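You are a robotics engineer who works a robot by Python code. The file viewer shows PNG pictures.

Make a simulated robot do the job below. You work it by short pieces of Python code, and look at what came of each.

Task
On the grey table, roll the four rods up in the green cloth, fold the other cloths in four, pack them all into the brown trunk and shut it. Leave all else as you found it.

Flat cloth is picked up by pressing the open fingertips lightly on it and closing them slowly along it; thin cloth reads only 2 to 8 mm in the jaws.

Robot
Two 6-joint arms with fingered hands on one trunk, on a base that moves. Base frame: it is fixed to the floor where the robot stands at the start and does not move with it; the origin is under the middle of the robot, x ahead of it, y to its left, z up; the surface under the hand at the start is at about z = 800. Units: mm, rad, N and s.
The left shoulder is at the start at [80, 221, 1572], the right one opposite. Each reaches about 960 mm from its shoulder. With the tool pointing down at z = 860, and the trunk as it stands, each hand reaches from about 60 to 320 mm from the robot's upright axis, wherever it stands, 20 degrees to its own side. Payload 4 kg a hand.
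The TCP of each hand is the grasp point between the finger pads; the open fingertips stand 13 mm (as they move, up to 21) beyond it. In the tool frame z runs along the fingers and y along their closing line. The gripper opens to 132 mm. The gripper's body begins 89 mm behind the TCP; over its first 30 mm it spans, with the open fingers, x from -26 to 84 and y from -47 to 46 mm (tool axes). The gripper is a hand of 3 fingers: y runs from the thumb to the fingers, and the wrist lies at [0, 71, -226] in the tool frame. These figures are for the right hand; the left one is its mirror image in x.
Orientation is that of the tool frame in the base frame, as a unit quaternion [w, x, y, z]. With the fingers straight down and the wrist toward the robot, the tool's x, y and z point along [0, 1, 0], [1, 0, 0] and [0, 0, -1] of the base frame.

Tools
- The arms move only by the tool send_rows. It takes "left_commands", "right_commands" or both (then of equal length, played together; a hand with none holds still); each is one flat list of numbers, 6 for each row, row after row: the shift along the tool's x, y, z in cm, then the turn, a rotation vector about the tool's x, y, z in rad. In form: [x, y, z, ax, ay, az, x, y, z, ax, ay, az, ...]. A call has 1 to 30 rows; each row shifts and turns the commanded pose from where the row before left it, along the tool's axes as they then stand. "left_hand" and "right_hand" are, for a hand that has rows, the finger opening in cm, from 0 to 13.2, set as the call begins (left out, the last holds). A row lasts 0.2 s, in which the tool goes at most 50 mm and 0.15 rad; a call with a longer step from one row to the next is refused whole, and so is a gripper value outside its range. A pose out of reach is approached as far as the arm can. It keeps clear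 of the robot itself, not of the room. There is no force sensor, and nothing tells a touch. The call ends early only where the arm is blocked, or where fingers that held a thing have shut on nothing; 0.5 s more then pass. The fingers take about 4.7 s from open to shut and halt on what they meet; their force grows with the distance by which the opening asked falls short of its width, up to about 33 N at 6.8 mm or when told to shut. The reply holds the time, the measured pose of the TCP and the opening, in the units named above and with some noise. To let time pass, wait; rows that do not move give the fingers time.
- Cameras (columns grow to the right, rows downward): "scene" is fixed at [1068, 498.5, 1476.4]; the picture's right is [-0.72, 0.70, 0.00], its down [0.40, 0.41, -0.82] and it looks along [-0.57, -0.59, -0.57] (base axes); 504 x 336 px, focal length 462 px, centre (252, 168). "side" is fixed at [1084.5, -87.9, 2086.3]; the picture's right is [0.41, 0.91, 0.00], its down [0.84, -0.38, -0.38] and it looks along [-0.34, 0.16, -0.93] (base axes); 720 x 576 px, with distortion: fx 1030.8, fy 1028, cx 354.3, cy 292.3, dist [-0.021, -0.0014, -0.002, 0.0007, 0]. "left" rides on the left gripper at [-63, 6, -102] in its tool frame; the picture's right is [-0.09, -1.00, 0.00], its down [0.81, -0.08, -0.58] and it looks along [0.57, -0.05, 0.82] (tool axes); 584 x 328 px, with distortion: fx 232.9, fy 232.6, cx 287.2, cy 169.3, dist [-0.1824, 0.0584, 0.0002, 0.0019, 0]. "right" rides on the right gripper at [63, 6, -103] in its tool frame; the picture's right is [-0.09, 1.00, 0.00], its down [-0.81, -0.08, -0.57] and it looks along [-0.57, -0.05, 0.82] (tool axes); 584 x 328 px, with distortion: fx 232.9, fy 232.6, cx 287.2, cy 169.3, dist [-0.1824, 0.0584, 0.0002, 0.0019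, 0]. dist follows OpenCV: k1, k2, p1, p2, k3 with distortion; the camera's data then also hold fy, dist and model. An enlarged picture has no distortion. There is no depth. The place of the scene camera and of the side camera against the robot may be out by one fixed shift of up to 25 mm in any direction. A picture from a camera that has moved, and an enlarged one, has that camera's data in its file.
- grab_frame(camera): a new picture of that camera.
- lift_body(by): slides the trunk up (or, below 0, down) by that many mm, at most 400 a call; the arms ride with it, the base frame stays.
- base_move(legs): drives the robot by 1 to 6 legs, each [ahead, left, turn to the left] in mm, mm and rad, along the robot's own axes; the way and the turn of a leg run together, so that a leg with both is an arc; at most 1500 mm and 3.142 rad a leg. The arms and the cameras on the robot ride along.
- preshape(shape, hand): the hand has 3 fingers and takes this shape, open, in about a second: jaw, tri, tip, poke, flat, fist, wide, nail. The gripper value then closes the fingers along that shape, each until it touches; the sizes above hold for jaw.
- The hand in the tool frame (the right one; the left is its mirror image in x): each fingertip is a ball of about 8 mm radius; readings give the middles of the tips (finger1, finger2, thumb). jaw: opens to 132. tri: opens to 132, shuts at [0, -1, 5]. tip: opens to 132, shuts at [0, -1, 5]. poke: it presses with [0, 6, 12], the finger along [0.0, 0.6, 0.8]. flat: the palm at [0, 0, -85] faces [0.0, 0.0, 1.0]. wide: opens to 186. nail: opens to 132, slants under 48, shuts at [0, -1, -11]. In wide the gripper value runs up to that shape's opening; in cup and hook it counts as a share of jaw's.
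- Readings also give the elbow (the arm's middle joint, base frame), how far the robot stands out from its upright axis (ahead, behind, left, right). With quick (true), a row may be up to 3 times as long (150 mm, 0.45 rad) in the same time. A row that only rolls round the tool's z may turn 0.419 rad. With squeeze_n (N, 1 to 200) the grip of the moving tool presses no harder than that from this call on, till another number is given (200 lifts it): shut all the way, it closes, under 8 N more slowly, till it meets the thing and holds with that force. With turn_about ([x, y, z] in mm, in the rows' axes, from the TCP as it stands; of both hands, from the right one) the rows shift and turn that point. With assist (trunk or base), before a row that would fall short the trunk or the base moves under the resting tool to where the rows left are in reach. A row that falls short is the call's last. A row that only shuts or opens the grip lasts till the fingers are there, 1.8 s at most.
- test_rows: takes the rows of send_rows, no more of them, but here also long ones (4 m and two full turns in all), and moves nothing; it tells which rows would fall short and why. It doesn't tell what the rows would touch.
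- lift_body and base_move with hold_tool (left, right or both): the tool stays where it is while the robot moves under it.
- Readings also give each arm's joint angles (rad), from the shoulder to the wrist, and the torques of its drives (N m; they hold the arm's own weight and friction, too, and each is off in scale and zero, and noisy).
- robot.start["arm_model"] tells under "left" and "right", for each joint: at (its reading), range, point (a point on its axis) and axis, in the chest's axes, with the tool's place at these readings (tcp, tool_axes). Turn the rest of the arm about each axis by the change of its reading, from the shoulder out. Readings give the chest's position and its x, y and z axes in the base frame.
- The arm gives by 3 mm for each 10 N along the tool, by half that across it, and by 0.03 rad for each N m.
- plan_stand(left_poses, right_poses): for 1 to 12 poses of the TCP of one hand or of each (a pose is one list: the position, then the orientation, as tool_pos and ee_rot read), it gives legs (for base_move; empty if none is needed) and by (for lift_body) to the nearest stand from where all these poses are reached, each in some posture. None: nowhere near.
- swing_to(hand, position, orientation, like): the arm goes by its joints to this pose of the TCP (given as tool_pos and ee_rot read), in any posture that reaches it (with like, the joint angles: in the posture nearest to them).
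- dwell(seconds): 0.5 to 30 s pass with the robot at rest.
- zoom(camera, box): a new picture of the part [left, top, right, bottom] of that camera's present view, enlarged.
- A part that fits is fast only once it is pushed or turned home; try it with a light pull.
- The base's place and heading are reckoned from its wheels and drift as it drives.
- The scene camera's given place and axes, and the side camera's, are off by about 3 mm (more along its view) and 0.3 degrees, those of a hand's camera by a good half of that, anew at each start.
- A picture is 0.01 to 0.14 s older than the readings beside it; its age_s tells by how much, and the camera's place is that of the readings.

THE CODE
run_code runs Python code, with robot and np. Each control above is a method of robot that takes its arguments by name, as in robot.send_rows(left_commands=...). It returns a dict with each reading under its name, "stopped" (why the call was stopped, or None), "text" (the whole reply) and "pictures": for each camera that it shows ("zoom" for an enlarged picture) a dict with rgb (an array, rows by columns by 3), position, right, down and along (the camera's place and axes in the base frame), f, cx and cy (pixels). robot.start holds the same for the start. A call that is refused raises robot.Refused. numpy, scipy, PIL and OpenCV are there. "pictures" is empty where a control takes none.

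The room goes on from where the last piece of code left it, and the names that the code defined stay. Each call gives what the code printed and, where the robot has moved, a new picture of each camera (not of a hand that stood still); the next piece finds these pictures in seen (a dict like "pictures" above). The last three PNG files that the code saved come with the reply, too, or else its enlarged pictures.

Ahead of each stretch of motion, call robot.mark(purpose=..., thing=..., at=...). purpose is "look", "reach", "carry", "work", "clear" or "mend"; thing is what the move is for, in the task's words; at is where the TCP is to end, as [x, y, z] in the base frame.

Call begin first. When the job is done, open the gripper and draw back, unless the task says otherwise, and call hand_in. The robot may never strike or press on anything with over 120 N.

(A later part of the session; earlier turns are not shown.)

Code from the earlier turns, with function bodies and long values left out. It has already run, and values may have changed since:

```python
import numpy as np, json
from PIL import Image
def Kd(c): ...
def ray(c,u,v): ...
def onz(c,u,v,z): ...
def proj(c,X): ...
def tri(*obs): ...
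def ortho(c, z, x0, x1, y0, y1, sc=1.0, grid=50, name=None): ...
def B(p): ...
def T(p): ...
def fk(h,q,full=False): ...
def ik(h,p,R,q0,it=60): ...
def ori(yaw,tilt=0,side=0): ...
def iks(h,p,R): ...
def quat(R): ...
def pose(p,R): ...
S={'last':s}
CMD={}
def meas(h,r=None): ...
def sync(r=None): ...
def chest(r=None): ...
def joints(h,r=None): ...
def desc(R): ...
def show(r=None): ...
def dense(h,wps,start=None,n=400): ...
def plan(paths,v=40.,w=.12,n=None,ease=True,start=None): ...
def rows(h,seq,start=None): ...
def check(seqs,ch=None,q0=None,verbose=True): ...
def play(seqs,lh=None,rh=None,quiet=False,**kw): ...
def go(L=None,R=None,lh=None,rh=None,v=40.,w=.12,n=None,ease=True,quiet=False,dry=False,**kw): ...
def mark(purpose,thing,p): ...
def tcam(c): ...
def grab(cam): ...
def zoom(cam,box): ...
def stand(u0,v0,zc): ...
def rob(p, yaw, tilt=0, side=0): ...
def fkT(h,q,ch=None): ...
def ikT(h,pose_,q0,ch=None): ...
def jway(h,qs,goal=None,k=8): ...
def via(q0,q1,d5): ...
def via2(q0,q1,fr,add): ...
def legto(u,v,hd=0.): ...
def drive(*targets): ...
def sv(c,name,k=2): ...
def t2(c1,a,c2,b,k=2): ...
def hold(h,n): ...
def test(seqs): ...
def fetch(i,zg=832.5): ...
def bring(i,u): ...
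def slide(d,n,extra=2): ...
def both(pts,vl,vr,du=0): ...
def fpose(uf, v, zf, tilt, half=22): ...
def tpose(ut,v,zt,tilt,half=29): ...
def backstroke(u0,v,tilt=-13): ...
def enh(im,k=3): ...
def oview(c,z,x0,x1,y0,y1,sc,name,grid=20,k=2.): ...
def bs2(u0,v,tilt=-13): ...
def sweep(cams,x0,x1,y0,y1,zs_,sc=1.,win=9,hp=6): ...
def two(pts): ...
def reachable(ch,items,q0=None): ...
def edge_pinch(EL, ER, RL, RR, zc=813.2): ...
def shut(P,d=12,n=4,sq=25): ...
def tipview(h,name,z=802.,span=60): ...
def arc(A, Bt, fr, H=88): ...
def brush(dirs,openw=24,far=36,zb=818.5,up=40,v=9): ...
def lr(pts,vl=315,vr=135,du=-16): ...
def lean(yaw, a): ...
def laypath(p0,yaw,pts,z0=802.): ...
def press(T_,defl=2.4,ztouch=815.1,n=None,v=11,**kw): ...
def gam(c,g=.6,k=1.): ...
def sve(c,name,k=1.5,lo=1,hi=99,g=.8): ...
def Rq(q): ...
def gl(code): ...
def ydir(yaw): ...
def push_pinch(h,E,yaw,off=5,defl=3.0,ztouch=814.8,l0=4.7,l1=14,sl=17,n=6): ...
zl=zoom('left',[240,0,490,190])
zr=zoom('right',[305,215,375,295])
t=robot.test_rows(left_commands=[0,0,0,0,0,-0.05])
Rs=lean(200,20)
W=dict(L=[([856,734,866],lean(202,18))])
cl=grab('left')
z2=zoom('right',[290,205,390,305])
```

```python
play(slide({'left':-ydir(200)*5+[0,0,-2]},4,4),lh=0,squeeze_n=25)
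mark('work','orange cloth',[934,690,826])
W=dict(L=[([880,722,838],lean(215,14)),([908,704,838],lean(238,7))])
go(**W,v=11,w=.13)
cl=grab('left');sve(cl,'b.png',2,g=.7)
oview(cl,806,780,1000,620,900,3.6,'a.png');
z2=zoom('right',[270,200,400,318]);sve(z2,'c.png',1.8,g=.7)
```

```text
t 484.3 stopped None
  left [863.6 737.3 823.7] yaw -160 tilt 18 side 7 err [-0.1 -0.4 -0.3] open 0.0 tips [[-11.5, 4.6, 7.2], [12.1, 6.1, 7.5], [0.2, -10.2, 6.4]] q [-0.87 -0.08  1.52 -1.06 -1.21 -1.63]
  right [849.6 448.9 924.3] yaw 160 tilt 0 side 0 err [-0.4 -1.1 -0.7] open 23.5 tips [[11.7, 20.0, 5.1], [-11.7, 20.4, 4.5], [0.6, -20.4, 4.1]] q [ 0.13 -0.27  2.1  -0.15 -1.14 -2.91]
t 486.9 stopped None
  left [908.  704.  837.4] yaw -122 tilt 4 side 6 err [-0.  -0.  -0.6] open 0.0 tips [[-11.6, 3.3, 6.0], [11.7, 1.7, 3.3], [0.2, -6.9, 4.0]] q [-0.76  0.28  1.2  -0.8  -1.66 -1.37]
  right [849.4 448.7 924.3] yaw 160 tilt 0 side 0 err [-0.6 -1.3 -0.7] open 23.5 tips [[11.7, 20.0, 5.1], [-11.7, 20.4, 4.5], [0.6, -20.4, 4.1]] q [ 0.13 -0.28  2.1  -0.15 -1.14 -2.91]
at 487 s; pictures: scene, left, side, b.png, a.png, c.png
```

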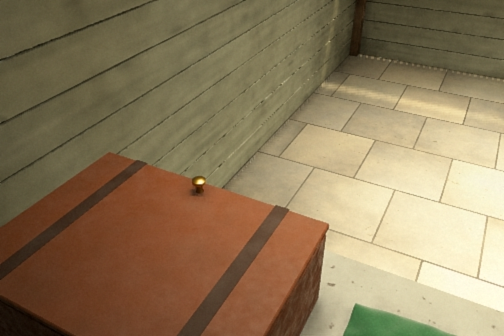

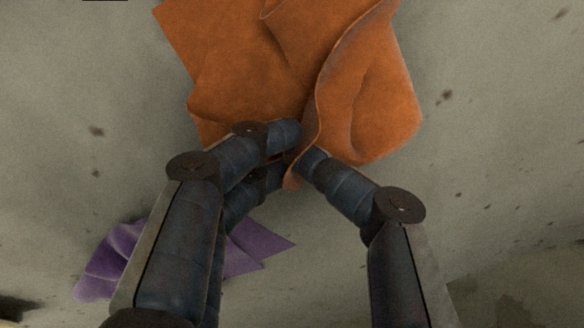

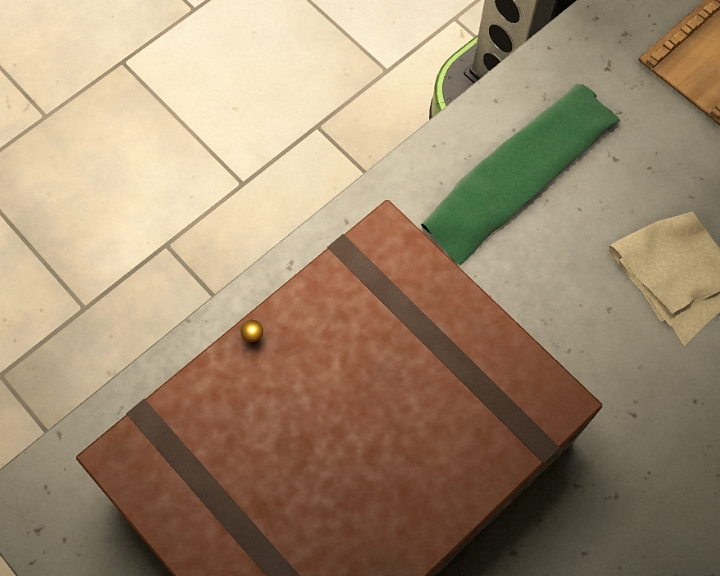

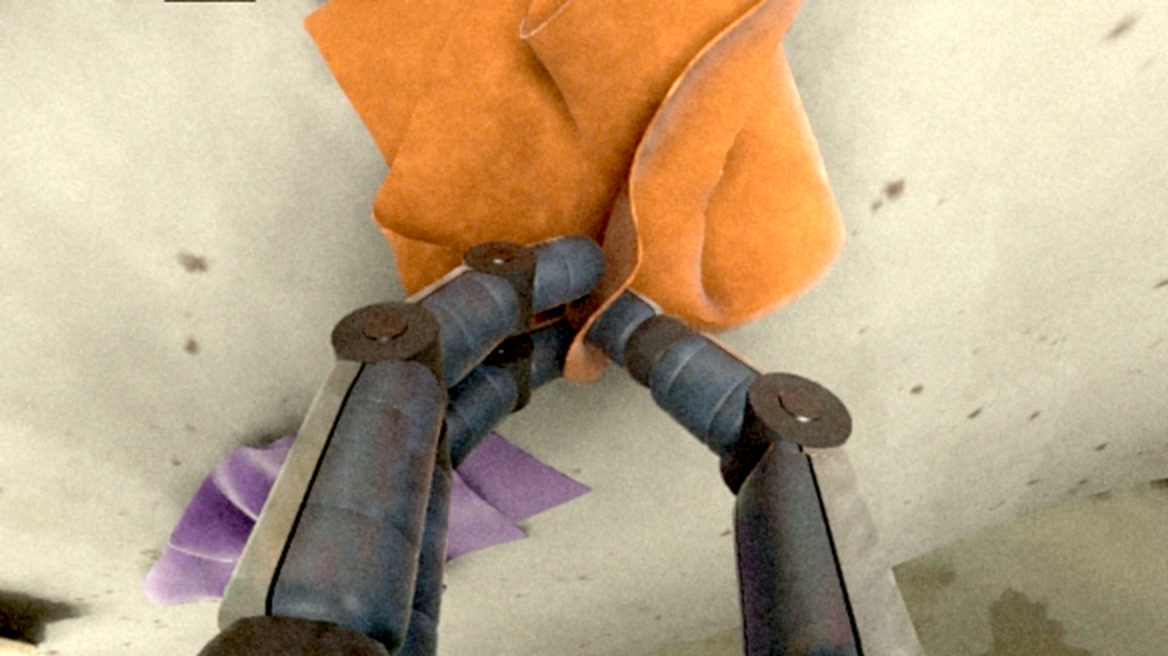

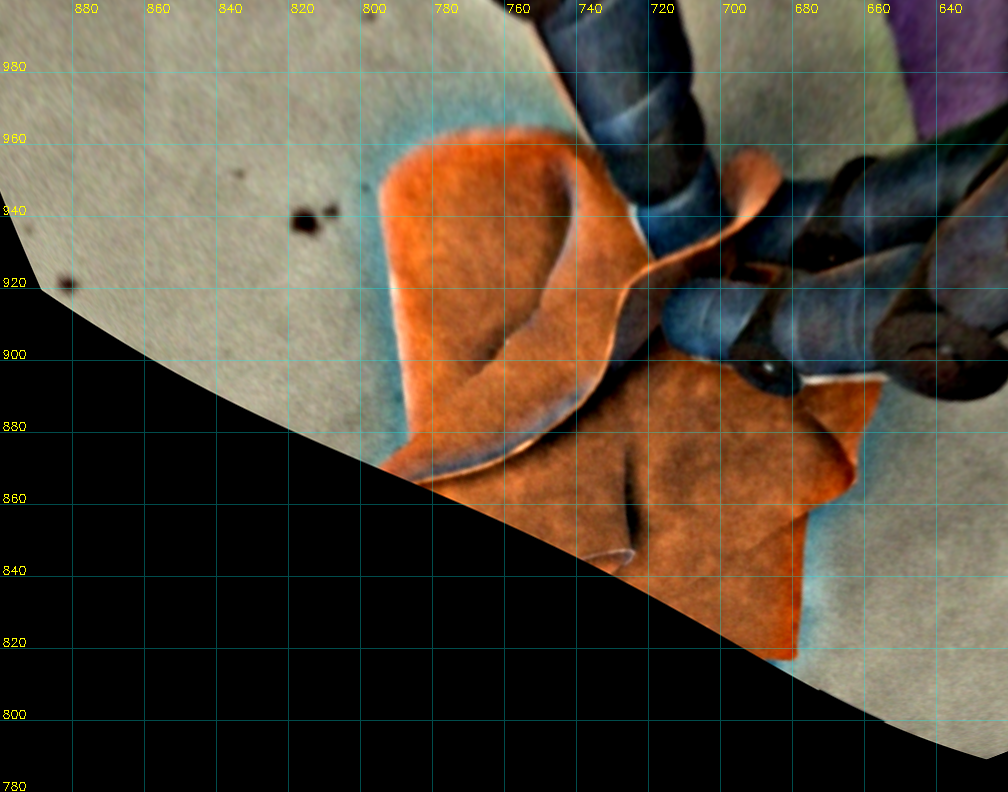

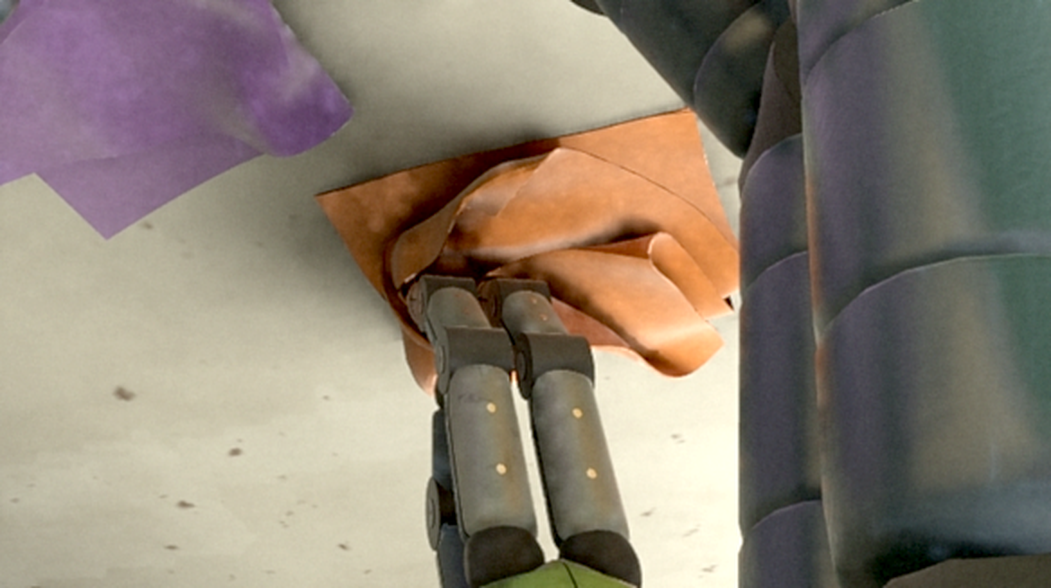

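```python
go(L=[([920,688,826],lean(252,3))],v=8,w=.1,quiet=True)
mark('clear','orange cloth',[880,740,900])
play(slide({'left':ydir(252)*8},4,1),lh=26,quiet=True)
W=dict(L=[([913,662,828],lean(252,3)),([908,660,850],lean(245,3)),([880,700,895],lean(225,3)),([860,760,905],lean(205,3))])
go(**W,v=20,dry=True)
go(**W,v=20)
cl=grab('left');sve(cl,'b.png',2,g=.7)
oview(cl,808,780,1000,620,900,3.6,'a.png');
z2=zoom('right',[270,200,400,318]);sve(z2,'c.png',1.8,g=.7)
```

```text
left 11 rows; ik err 0.0 margins [1.08 1.09 0.74 2.11 0.27 0.96] max dq 0.15 end [-0.68 -0.06  1.83 -0.67 -1.42 -2.04]
t 492.2 stopped None
  left [860.5 759.5 904.9] yaw -155 tilt 2 side 1 err [ 0.5 -0.5 -0.1] open 27.0 tips [[-12.3, 21.2, 4.2], [12.2, 20.3, 5.3], [0.7, -22.3, 3.2]] q [-0.68 -0.06  1.84 -0.67 -1.43 -2.04]
  right [849.7 449.  924.3] yaw 160 tilt 0 side 0 err [-0.3 -1.  -0.7] open 23.5 tips [[11.7, 20.0, 5.1], [-11.7, 20.4, 4.5], [0.6, -20.4, 4.1]] q [ 0.13 -0.27  2.1  -0.15 -1.14 -2.91]
at 492 s; pictures: scene, left, side, b.png, a.png, c.png
```

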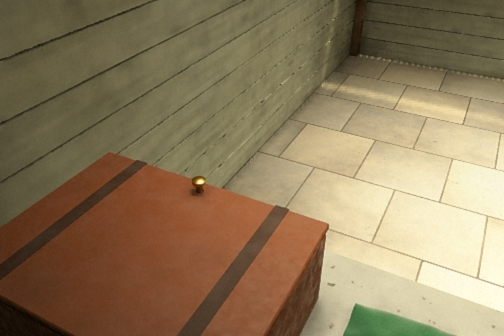

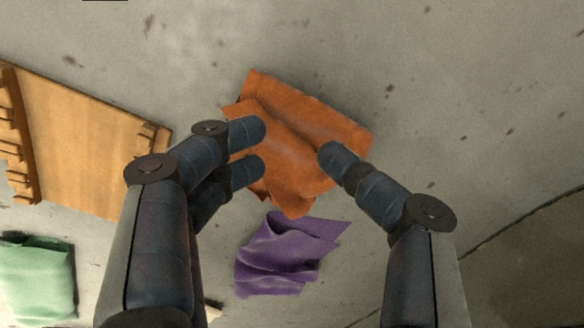

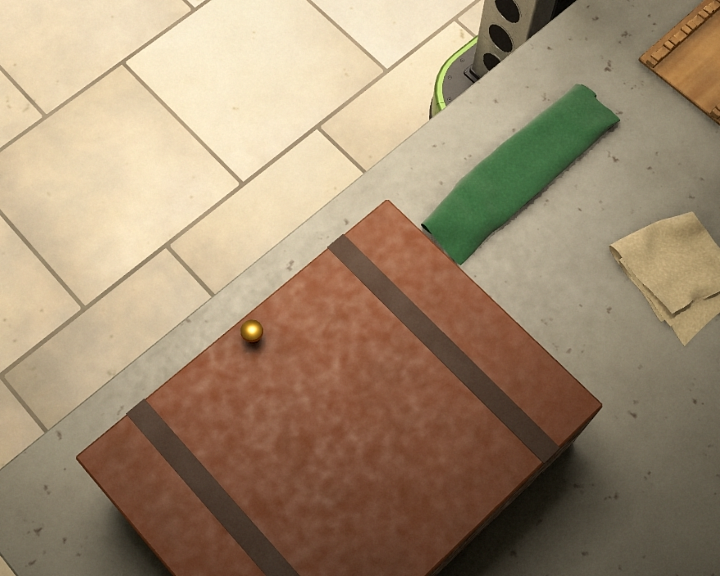

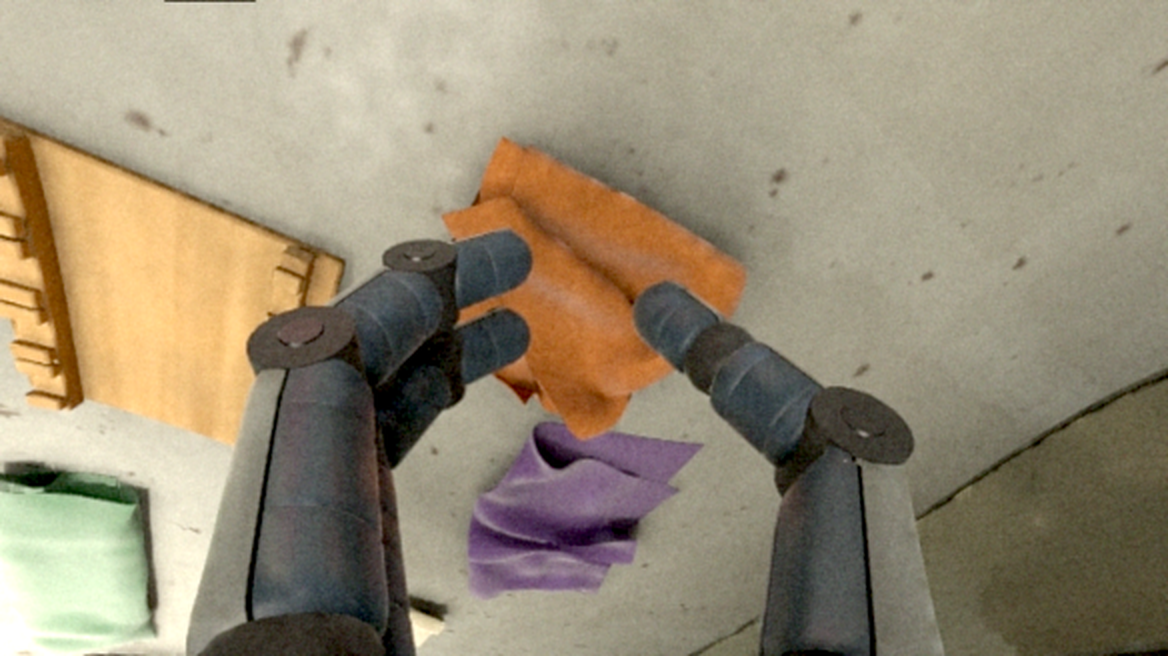

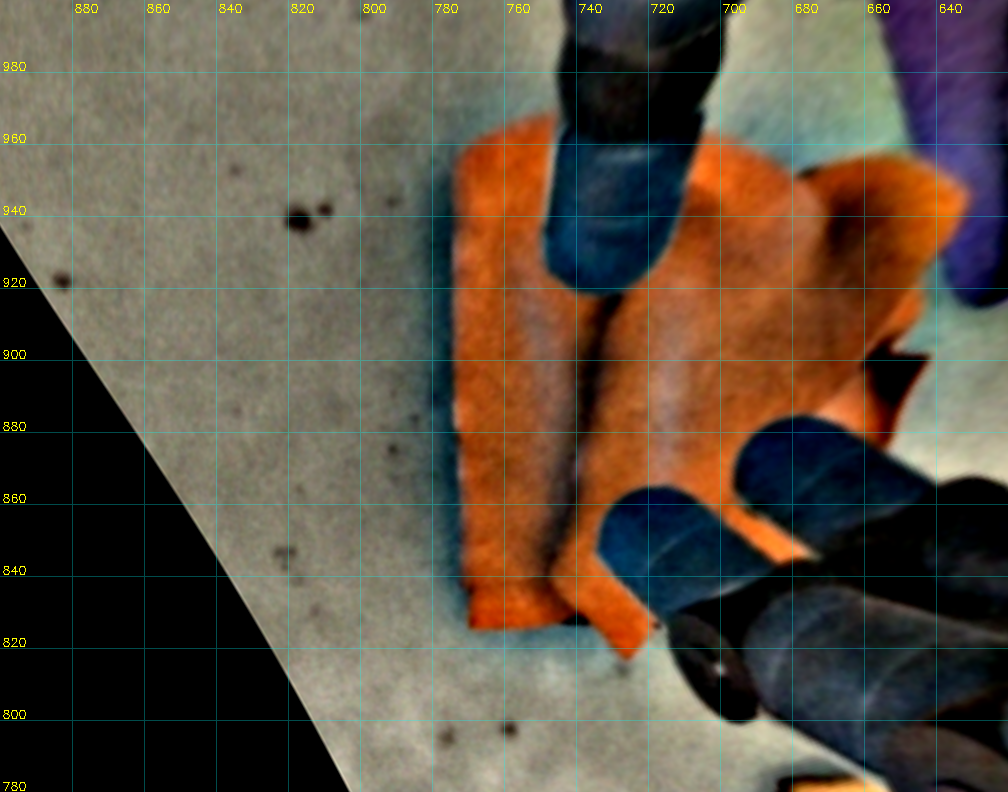

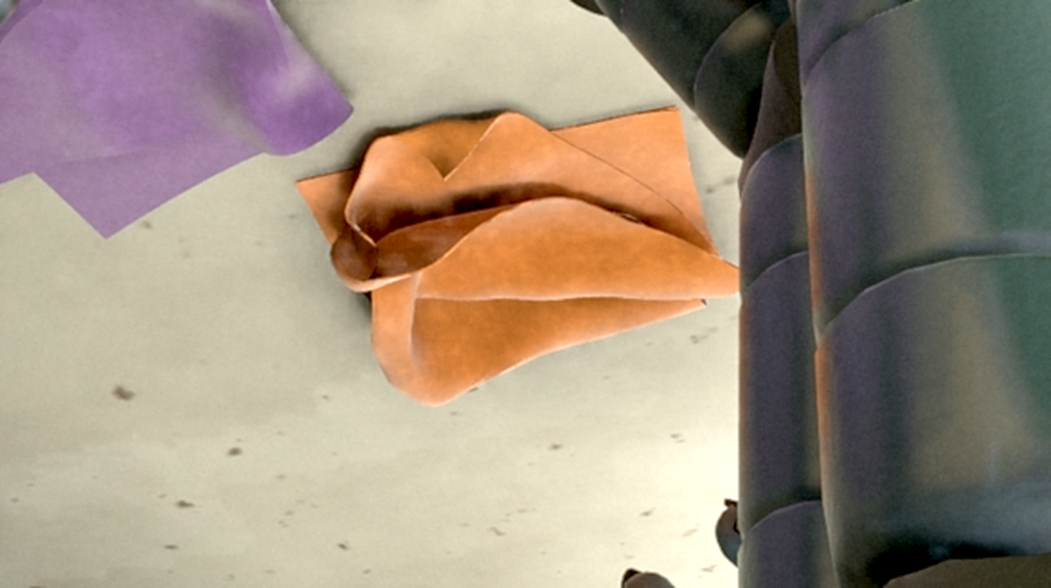

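```python
mark('reach','pink cloth',[700,800,816])
drive((190,726),(190,880))
cl=grab('left');cr=grab('right')
im=np.vstack([cl['rgb'],cr['rgb']]);im=(255*(im/255.)**.8).astype(np.uint8);Image.fromarray(im).resize((1168,1312),Image.LANCZOS).save('b.png')
oview(cl,815,540,800,740,1060,3.2,'a.png');
```

```text
base [190.1 886.    0. ] 0.22
t 495.5 stopped None
  left [620.7 916.8 904.5] yaw -155 tilt 3 side 1 err [0. 0. 0.] open 27.0 tips [[-12.3, 21.2, 4.2], [12.2, 20.3, 5.3], [0.7, -22.3, 3.2]] q [-0.68 -0.07  1.84 -0.67 -1.43 -2.04]
  right [611.7 605.6 924.6] yaw 160 tilt -0 side -0 err [0. 0. 0.] open 23.5 tips [[11.7, 20.0, 5.1], [-11.7, 20.4, 4.5], [0.6, -20.4, 4.1]] q [ 0.13 -0.27  2.1  -0.16 -1.14 -2.9 ]
at 496 s; pictures: scene, right, left, side, b.png, a.png
```

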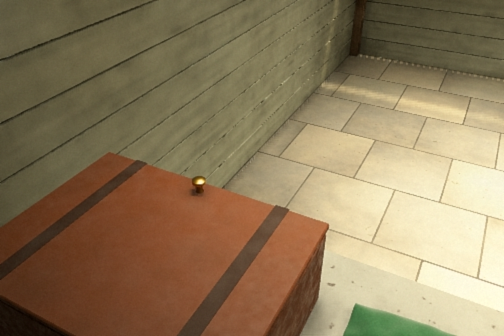

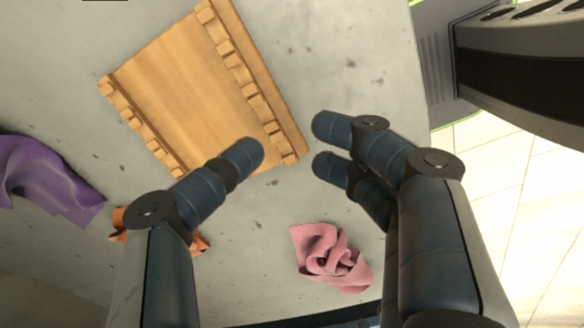

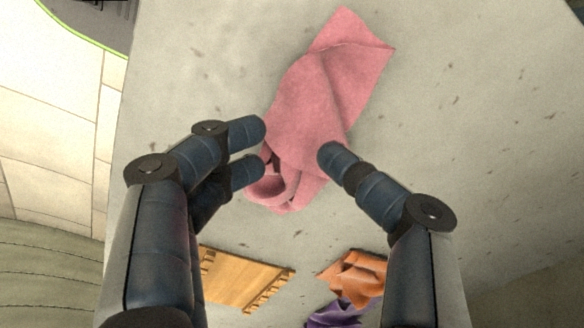

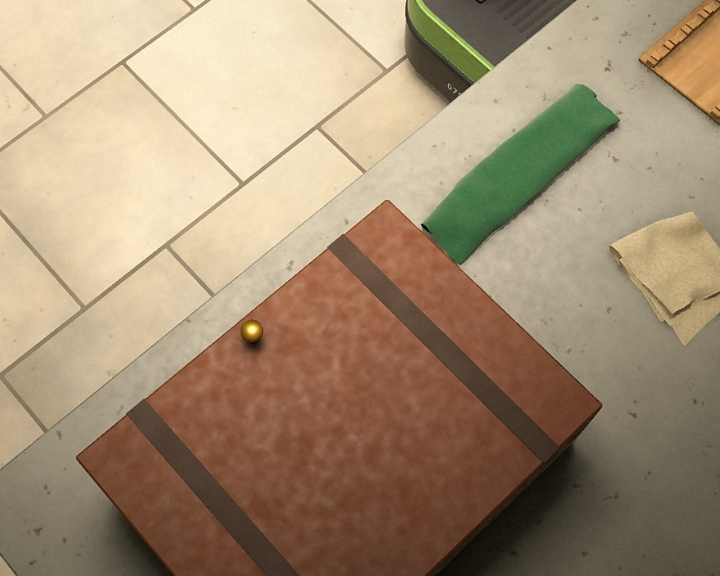

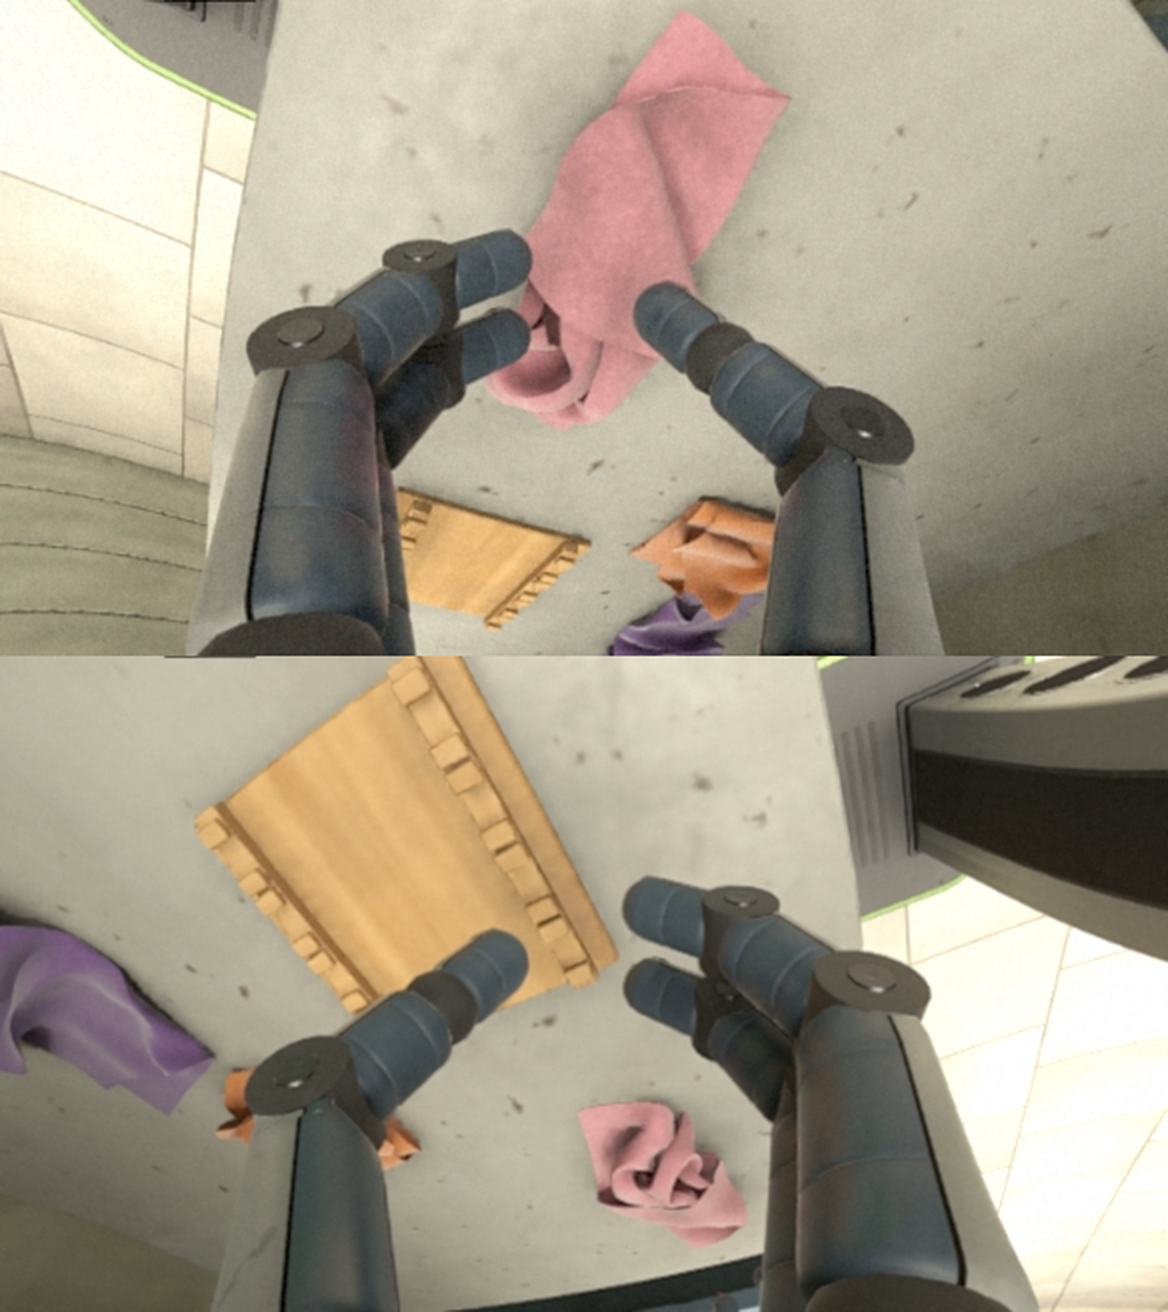

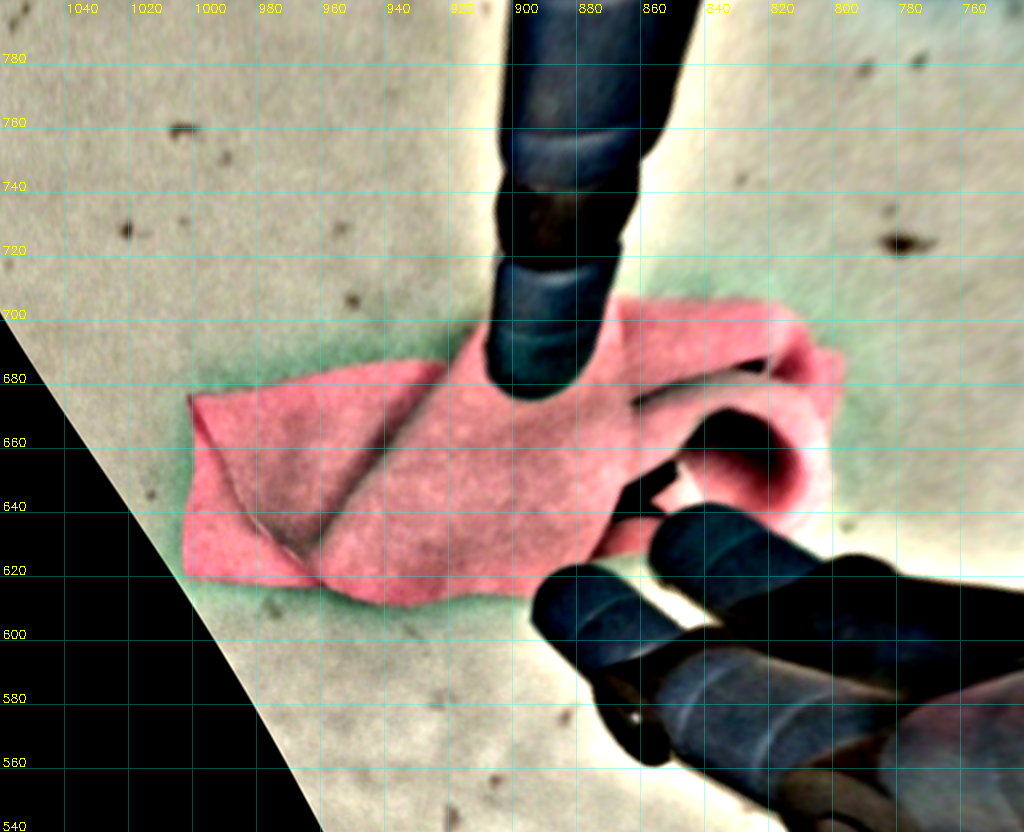

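```python
zl=zoom('left',[230,0,410,115]);sve(zl,'a.png',1.9,g=1.2)
zl2=zoom('left',[225,110,365,220]);sve(zl2,'c.png',1.9,g=1.2)
zr=zoom('right',[280,212,385,302]);sve(zr,'b.png',1.9,g=1.2)
```

```text
at 496 s; pictures: a.png, c.png, b.png
```

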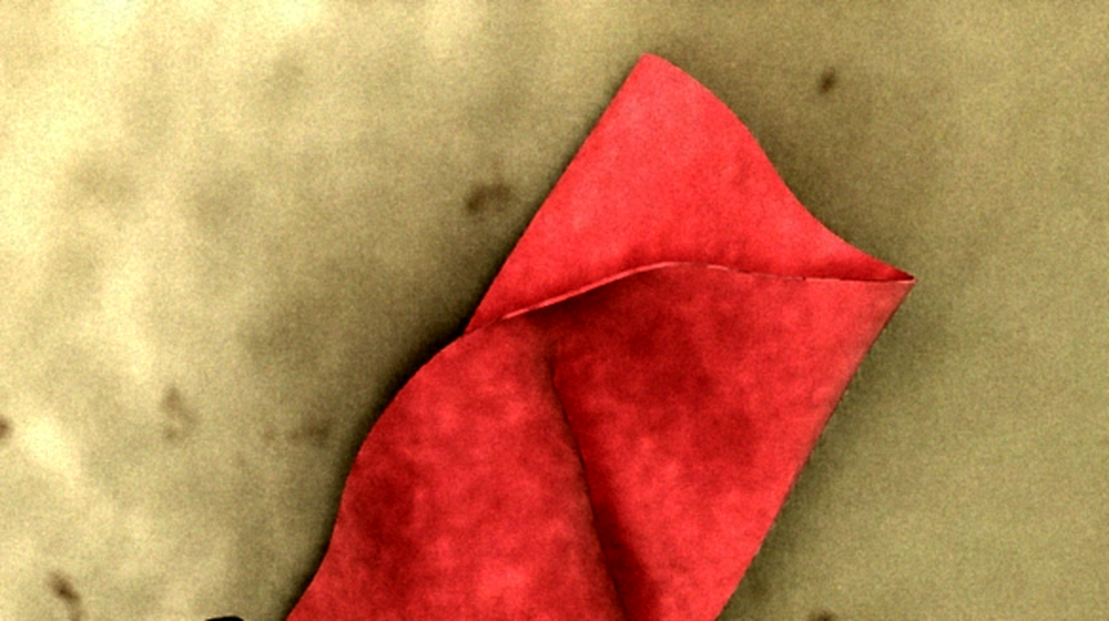

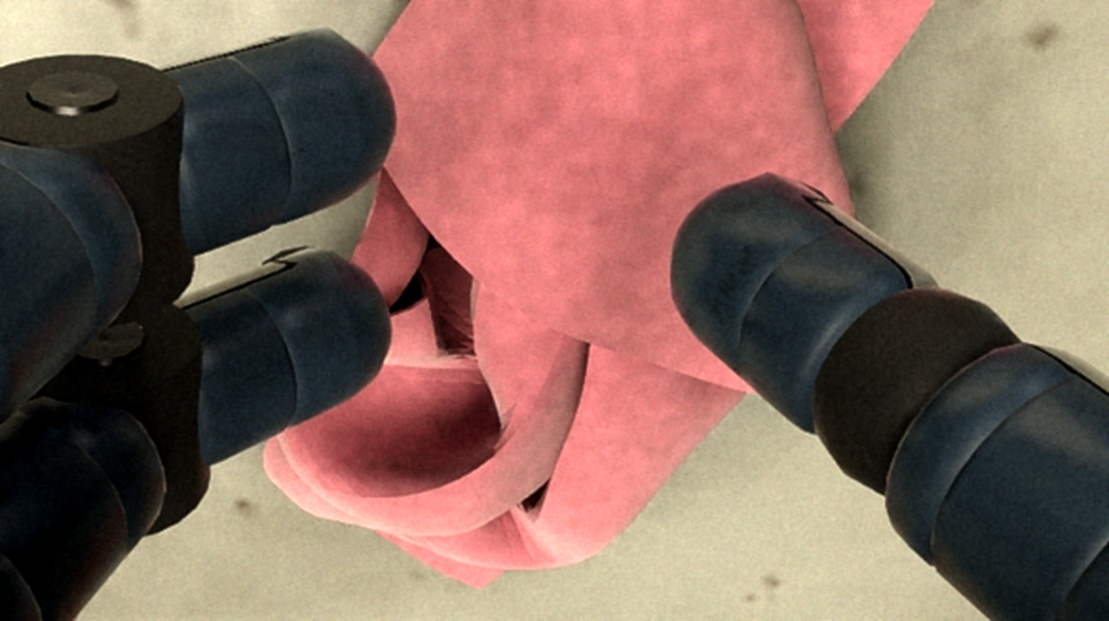

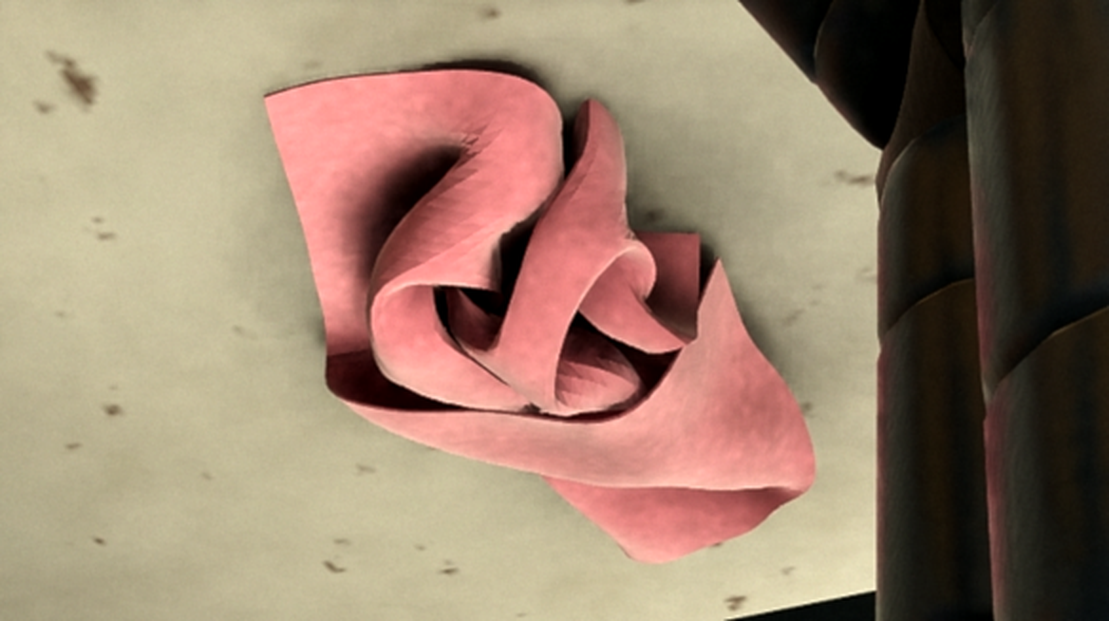

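```python
for nm,(x_,y_) in dict(P1=(266,97),P3=(720,260),P4=(697,235),e1=(680,350),e2=(600,420),e3=(815,470)).items():
    print(nm,[onz(zr,x_/1.9,y_/1.9,z_).round(0).tolist() for z_ in (802,810,820,835,850)])
print(tri((zl2,385/1.9,170/1.9),(zr,690/1.9,335/1.9)))
print(tri((zl2,480/1.9,587/1.9),(zr,266/1.9,97/1.9)))
ch=chest()
reachable(ch,[('left',[620,900,820],lean(240,10)),('left',[620,900,880],lean(240,0)),('left',[690,985,900],lean(195,0)),('right',[680,808,815],lean(175,0)),('left',[600,990,1100],lean(185,15)),('right',[600,780,1100],lean(175,15))])
```

```text
P1 [[693.0, 785.0, 802.0], [689.0, 776.0, 810.0], [684.0, 766.0, 820.0], [677.0, 750.0, 835.0], [670.0, 734.0, 850.0]]
P3 [[612.0, 892.0, 802.0], [611.0, 880.0, 810.0], [610.0, 865.0, 820.0], [608.0, 842.0, 835.0], [606.0, 819.0, 850.0]]
P4 [[615.0, 879.0, 802.0], [614.0, 867.0, 810.0], [612.0, 853.0, 820.0], [610.0, 831.0, 835.0], [608.0, 809.0, 850.0]]
e1 [[633.0, 928.0, 802.0], [631.0, 914.0, 810.0], [629.0, 897.0, 820.0], [626.0, 872.0, 835.0], [622.0, 847.0, 850.0]]
e2 [[664.0, 953.0, 802.0], [661.0, 938.0, 810.0], [657.0, 921.0, 820.0], [652.0, 894.0, 835.0], [647.0, 867.0, 850.0]]
e3 [[613.0, 1007.0, 802.0], [612.0, 991.0, 810.0], [611.0, 971.0, 820.0], [609.0, 940.0, 835.0], [607.0, 909.0, 850.0]]
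(array([623.2, 881.7, 826.1]), [0.4, 0.4])
(array([694.8, 785.6, 801.8]), [1.6, 1.6])
left [620, 900, 820] yaw -120 tilt 5 side 9 err 0.0 [-0.79  0.14  1.32 -0.84 -1.7  -1.31]
left [620, 900, 880] yaw -120 tilt 0 side 0 err 0.0 [-0.7   0.09  1.6  -0.7  -1.77 -1.51]
left [690, 985, 900] yaw -165 tilt 0 side 0 err 0.0 [-0.38  0.    1.76 -0.42 -1.2  -2.47]
right [680, 808, 815] yaw 175 tilt 0 side 0 err 0.0 [-0.41 -0.01  1.52 -0.39 -0.92 -2.5 ]
left [600, 990, 1100] yaw -175 tilt 15 side 1 err 0.0 [-0.55 -0.19  2.5  -0.51 -1.47 -2.68]
right [600, 780, 1100] yaw 175 tilt 15 side -1 err 0.0 [-0.54 -0.2   2.5  -0.51 -1.47 -2.68]
at 496 s; pictures: none, as the robot has not moved
```

```python
mark('reach','pink cloth',[678,801,814])
Rk=lean(135,-1.5)
W=dict(L=[([615,990,925],lean(205,3)),([610,1060,930],lean(200,3))],R=[([655,730,905],lean(147,0)),([679,798,868],Rk)])
go(**W,dry=True)
go(**W,rh=20,v=32)
cr=grab('right');sve(cr,'b.png',2,g=.9)
oview(cr,803,600,760,730,900,5,'a.png');
```

```text
left 8 rows; ik err 0.0 margins [1.2  0.88 0.47 2.2  0.58 0.5 ] max dq 0.11 end [-0.27 -0.27  2.1  -0.44 -1.22 -2.5 ]
right 8 rows; ik err 0.0 margins [1.41 0.9  0.49 2.23 0.56 0.17] max dq 0.17 end [-0.45  0.07  1.59 -0.63 -1.44 -1.89]
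t 498.5 stopped None
  left [ 609.9 1058.6  930.2] yaw -160 tilt 3 side 1 err [-0.1 -1.4  0.2] open 27.0 tips [[-12.3, 21.2, 4.2], [12.2, 20.3, 5.3], [0.7, -22.3, 3.2]] q [-0.28 -0.28  2.11 -0.44 -1.22 -2.5 ]
  right [679.1 797.2 867.9] yaw 135 tilt -1 side 1 err [ 0.1 -0.8 -0.1] open 20.0 tips [[11.4, 18.2, 4.2], [-11.8, 17.0, 4.8], [-0.1, -18.8, 4.1]] q [-0.46  0.06  1.61 -0.63 -1.44 -1.89]
at 498 s; pictures: scene, right, left, side, b.png, a.png
```

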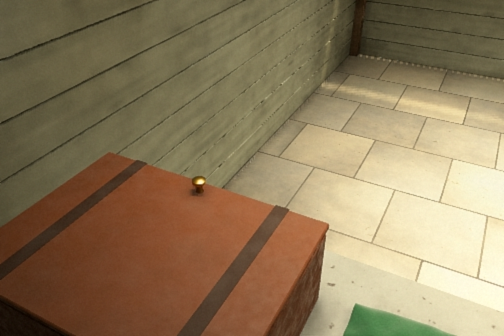

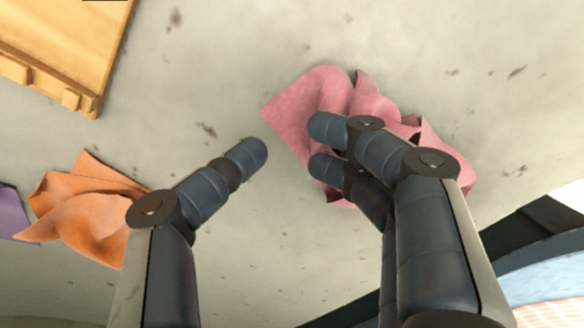

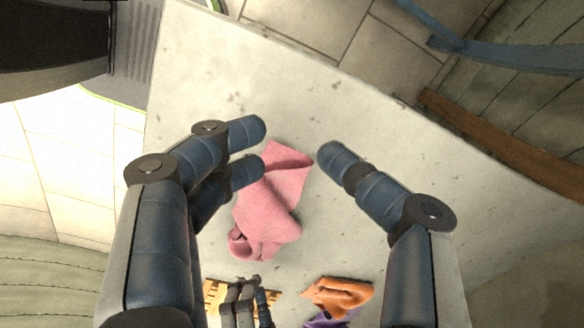

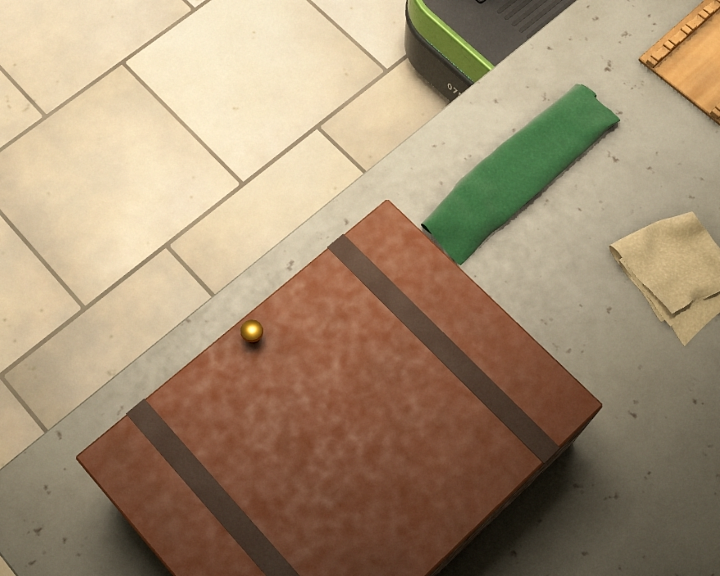

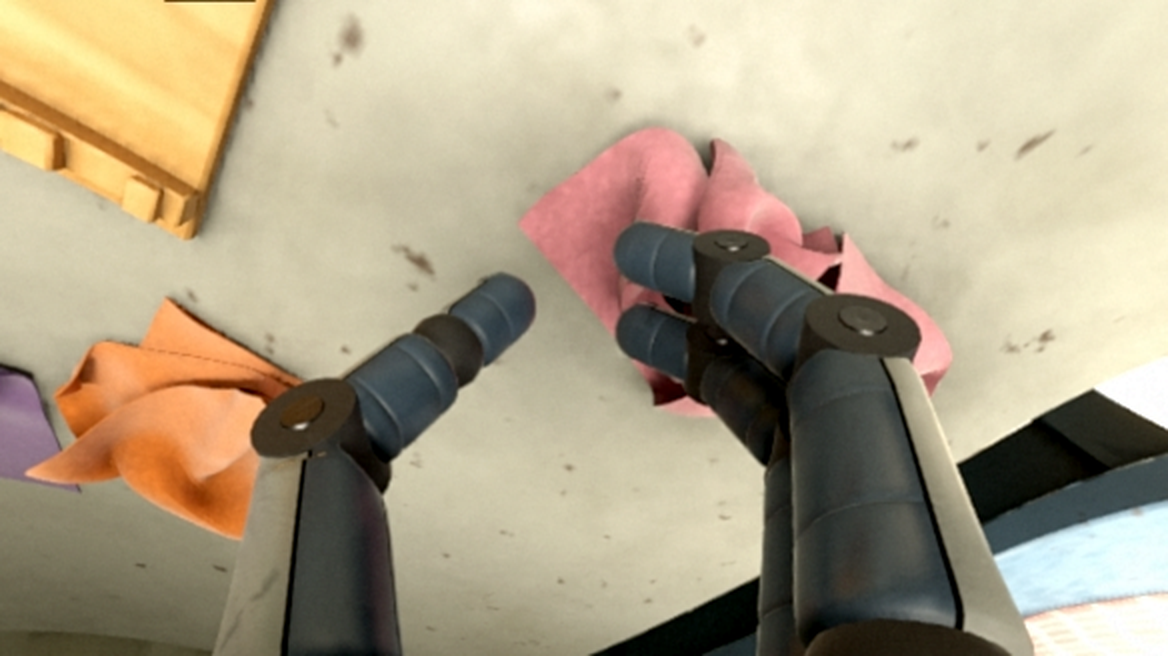

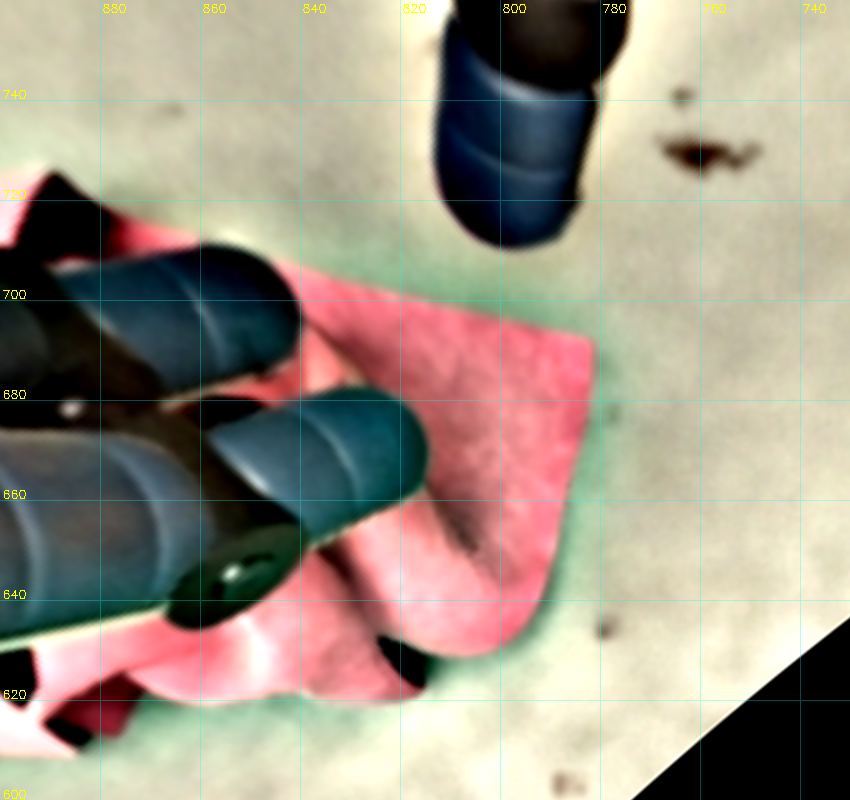

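```python
show()
c=grab('right'); sv(c,'r.png',2)
c2=grab('side'); sv(c2,'s.png',1.5)
c3=grab('scene'); sv(c3,'sc.png',2)
```

```text
t 498.5 stopped None
  left [ 609.9 1058.6  930.2] yaw -160 tilt 3 side 1 err [-0.1 -1.4  0.2] open 27.0 tips [[-12.3, 21.2, 4.2], [12.2, 20.3, 5.3], [0.7, -22.3, 3.2]] q [-0.28 -0.28  2.11 -0.44 -1.22 -2.5 ]
  right [679.1 797.2 867.9] yaw 135 tilt -1 side 1 err [ 0.1 -0.8 -0.1] open 20.0 tips [[11.4, 18.2, 4.2], [-11.8, 17.0, 4.8], [-0.1, -18.8, 4.1]] q [-0.46  0.06  1.61 -0.63 -1.44 -1.89]
at 498 s; pictures: r.png, s.png, sc.png
```

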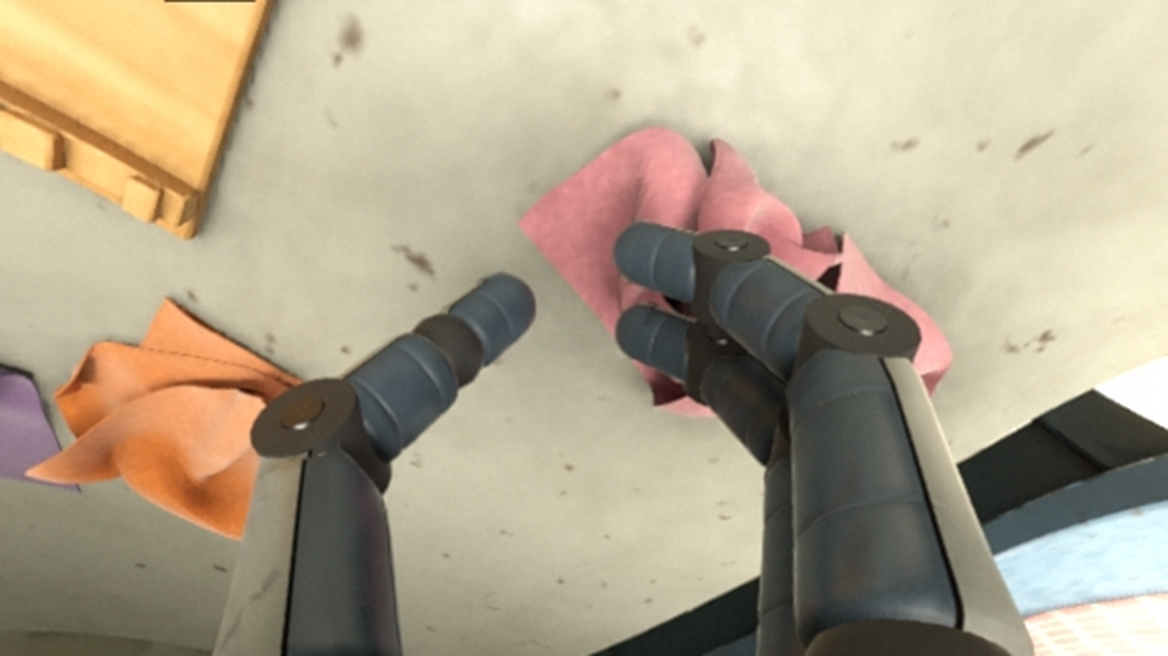

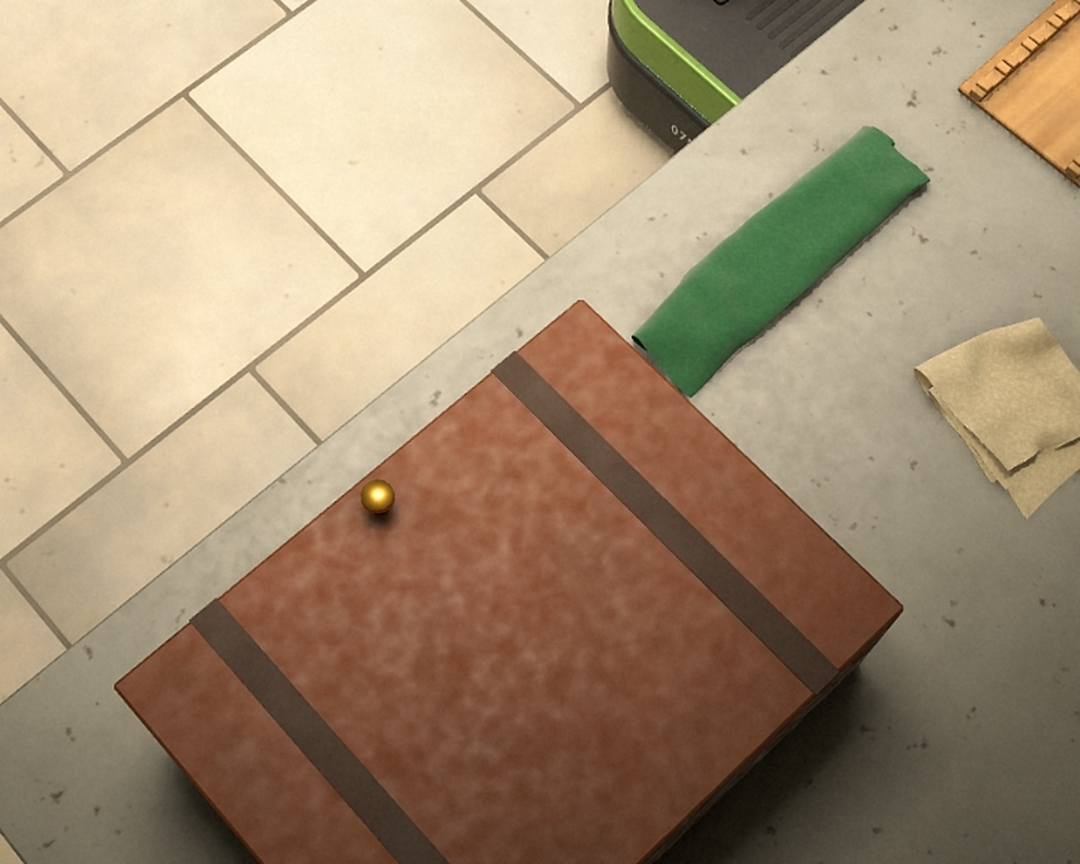

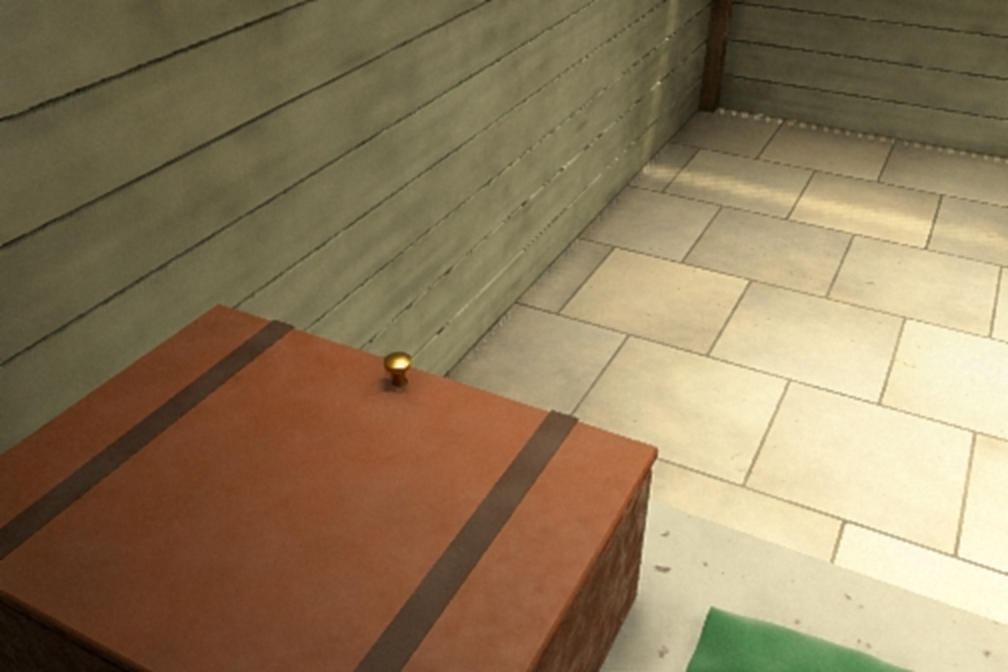

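```python
cr=grab('right'); cl=grab('left')
oview(cr,803,560,800,720,1040,3,'or.png')
oview(cl,803,560,800,720,1040,3,'ol.png')
sv(cl,'l.png',2)
print(onz(cr,520/2,222/2,802))
print(CMD)
```

```text
[690.90581671 782.41127299 802.        ]
{'left': (array([ 610., 1060.,  930.]), array([[ 3.42020143e-01, -9.38404805e-01,  4.91797119e-02],
       [-9.39692621e-01, -3.41551417e-01,  1.78999513e-02],
       [ 1.04083409e-17, -5.23359562e-02, -9.98629535e-01]])), 'right': (array([679., 798., 868.]), array([[-7.07106781e-01, -7.06864473e-01, -1.85098977e-02],
       [-7.07106781e-01,  7.06864473e-01,  1.85098977e-02],
       [-1.73472348e-18,  2.61769483e-02, -9.99657325e-01]]))}
at 498 s; pictures: or.png, ol.png, l.png
```

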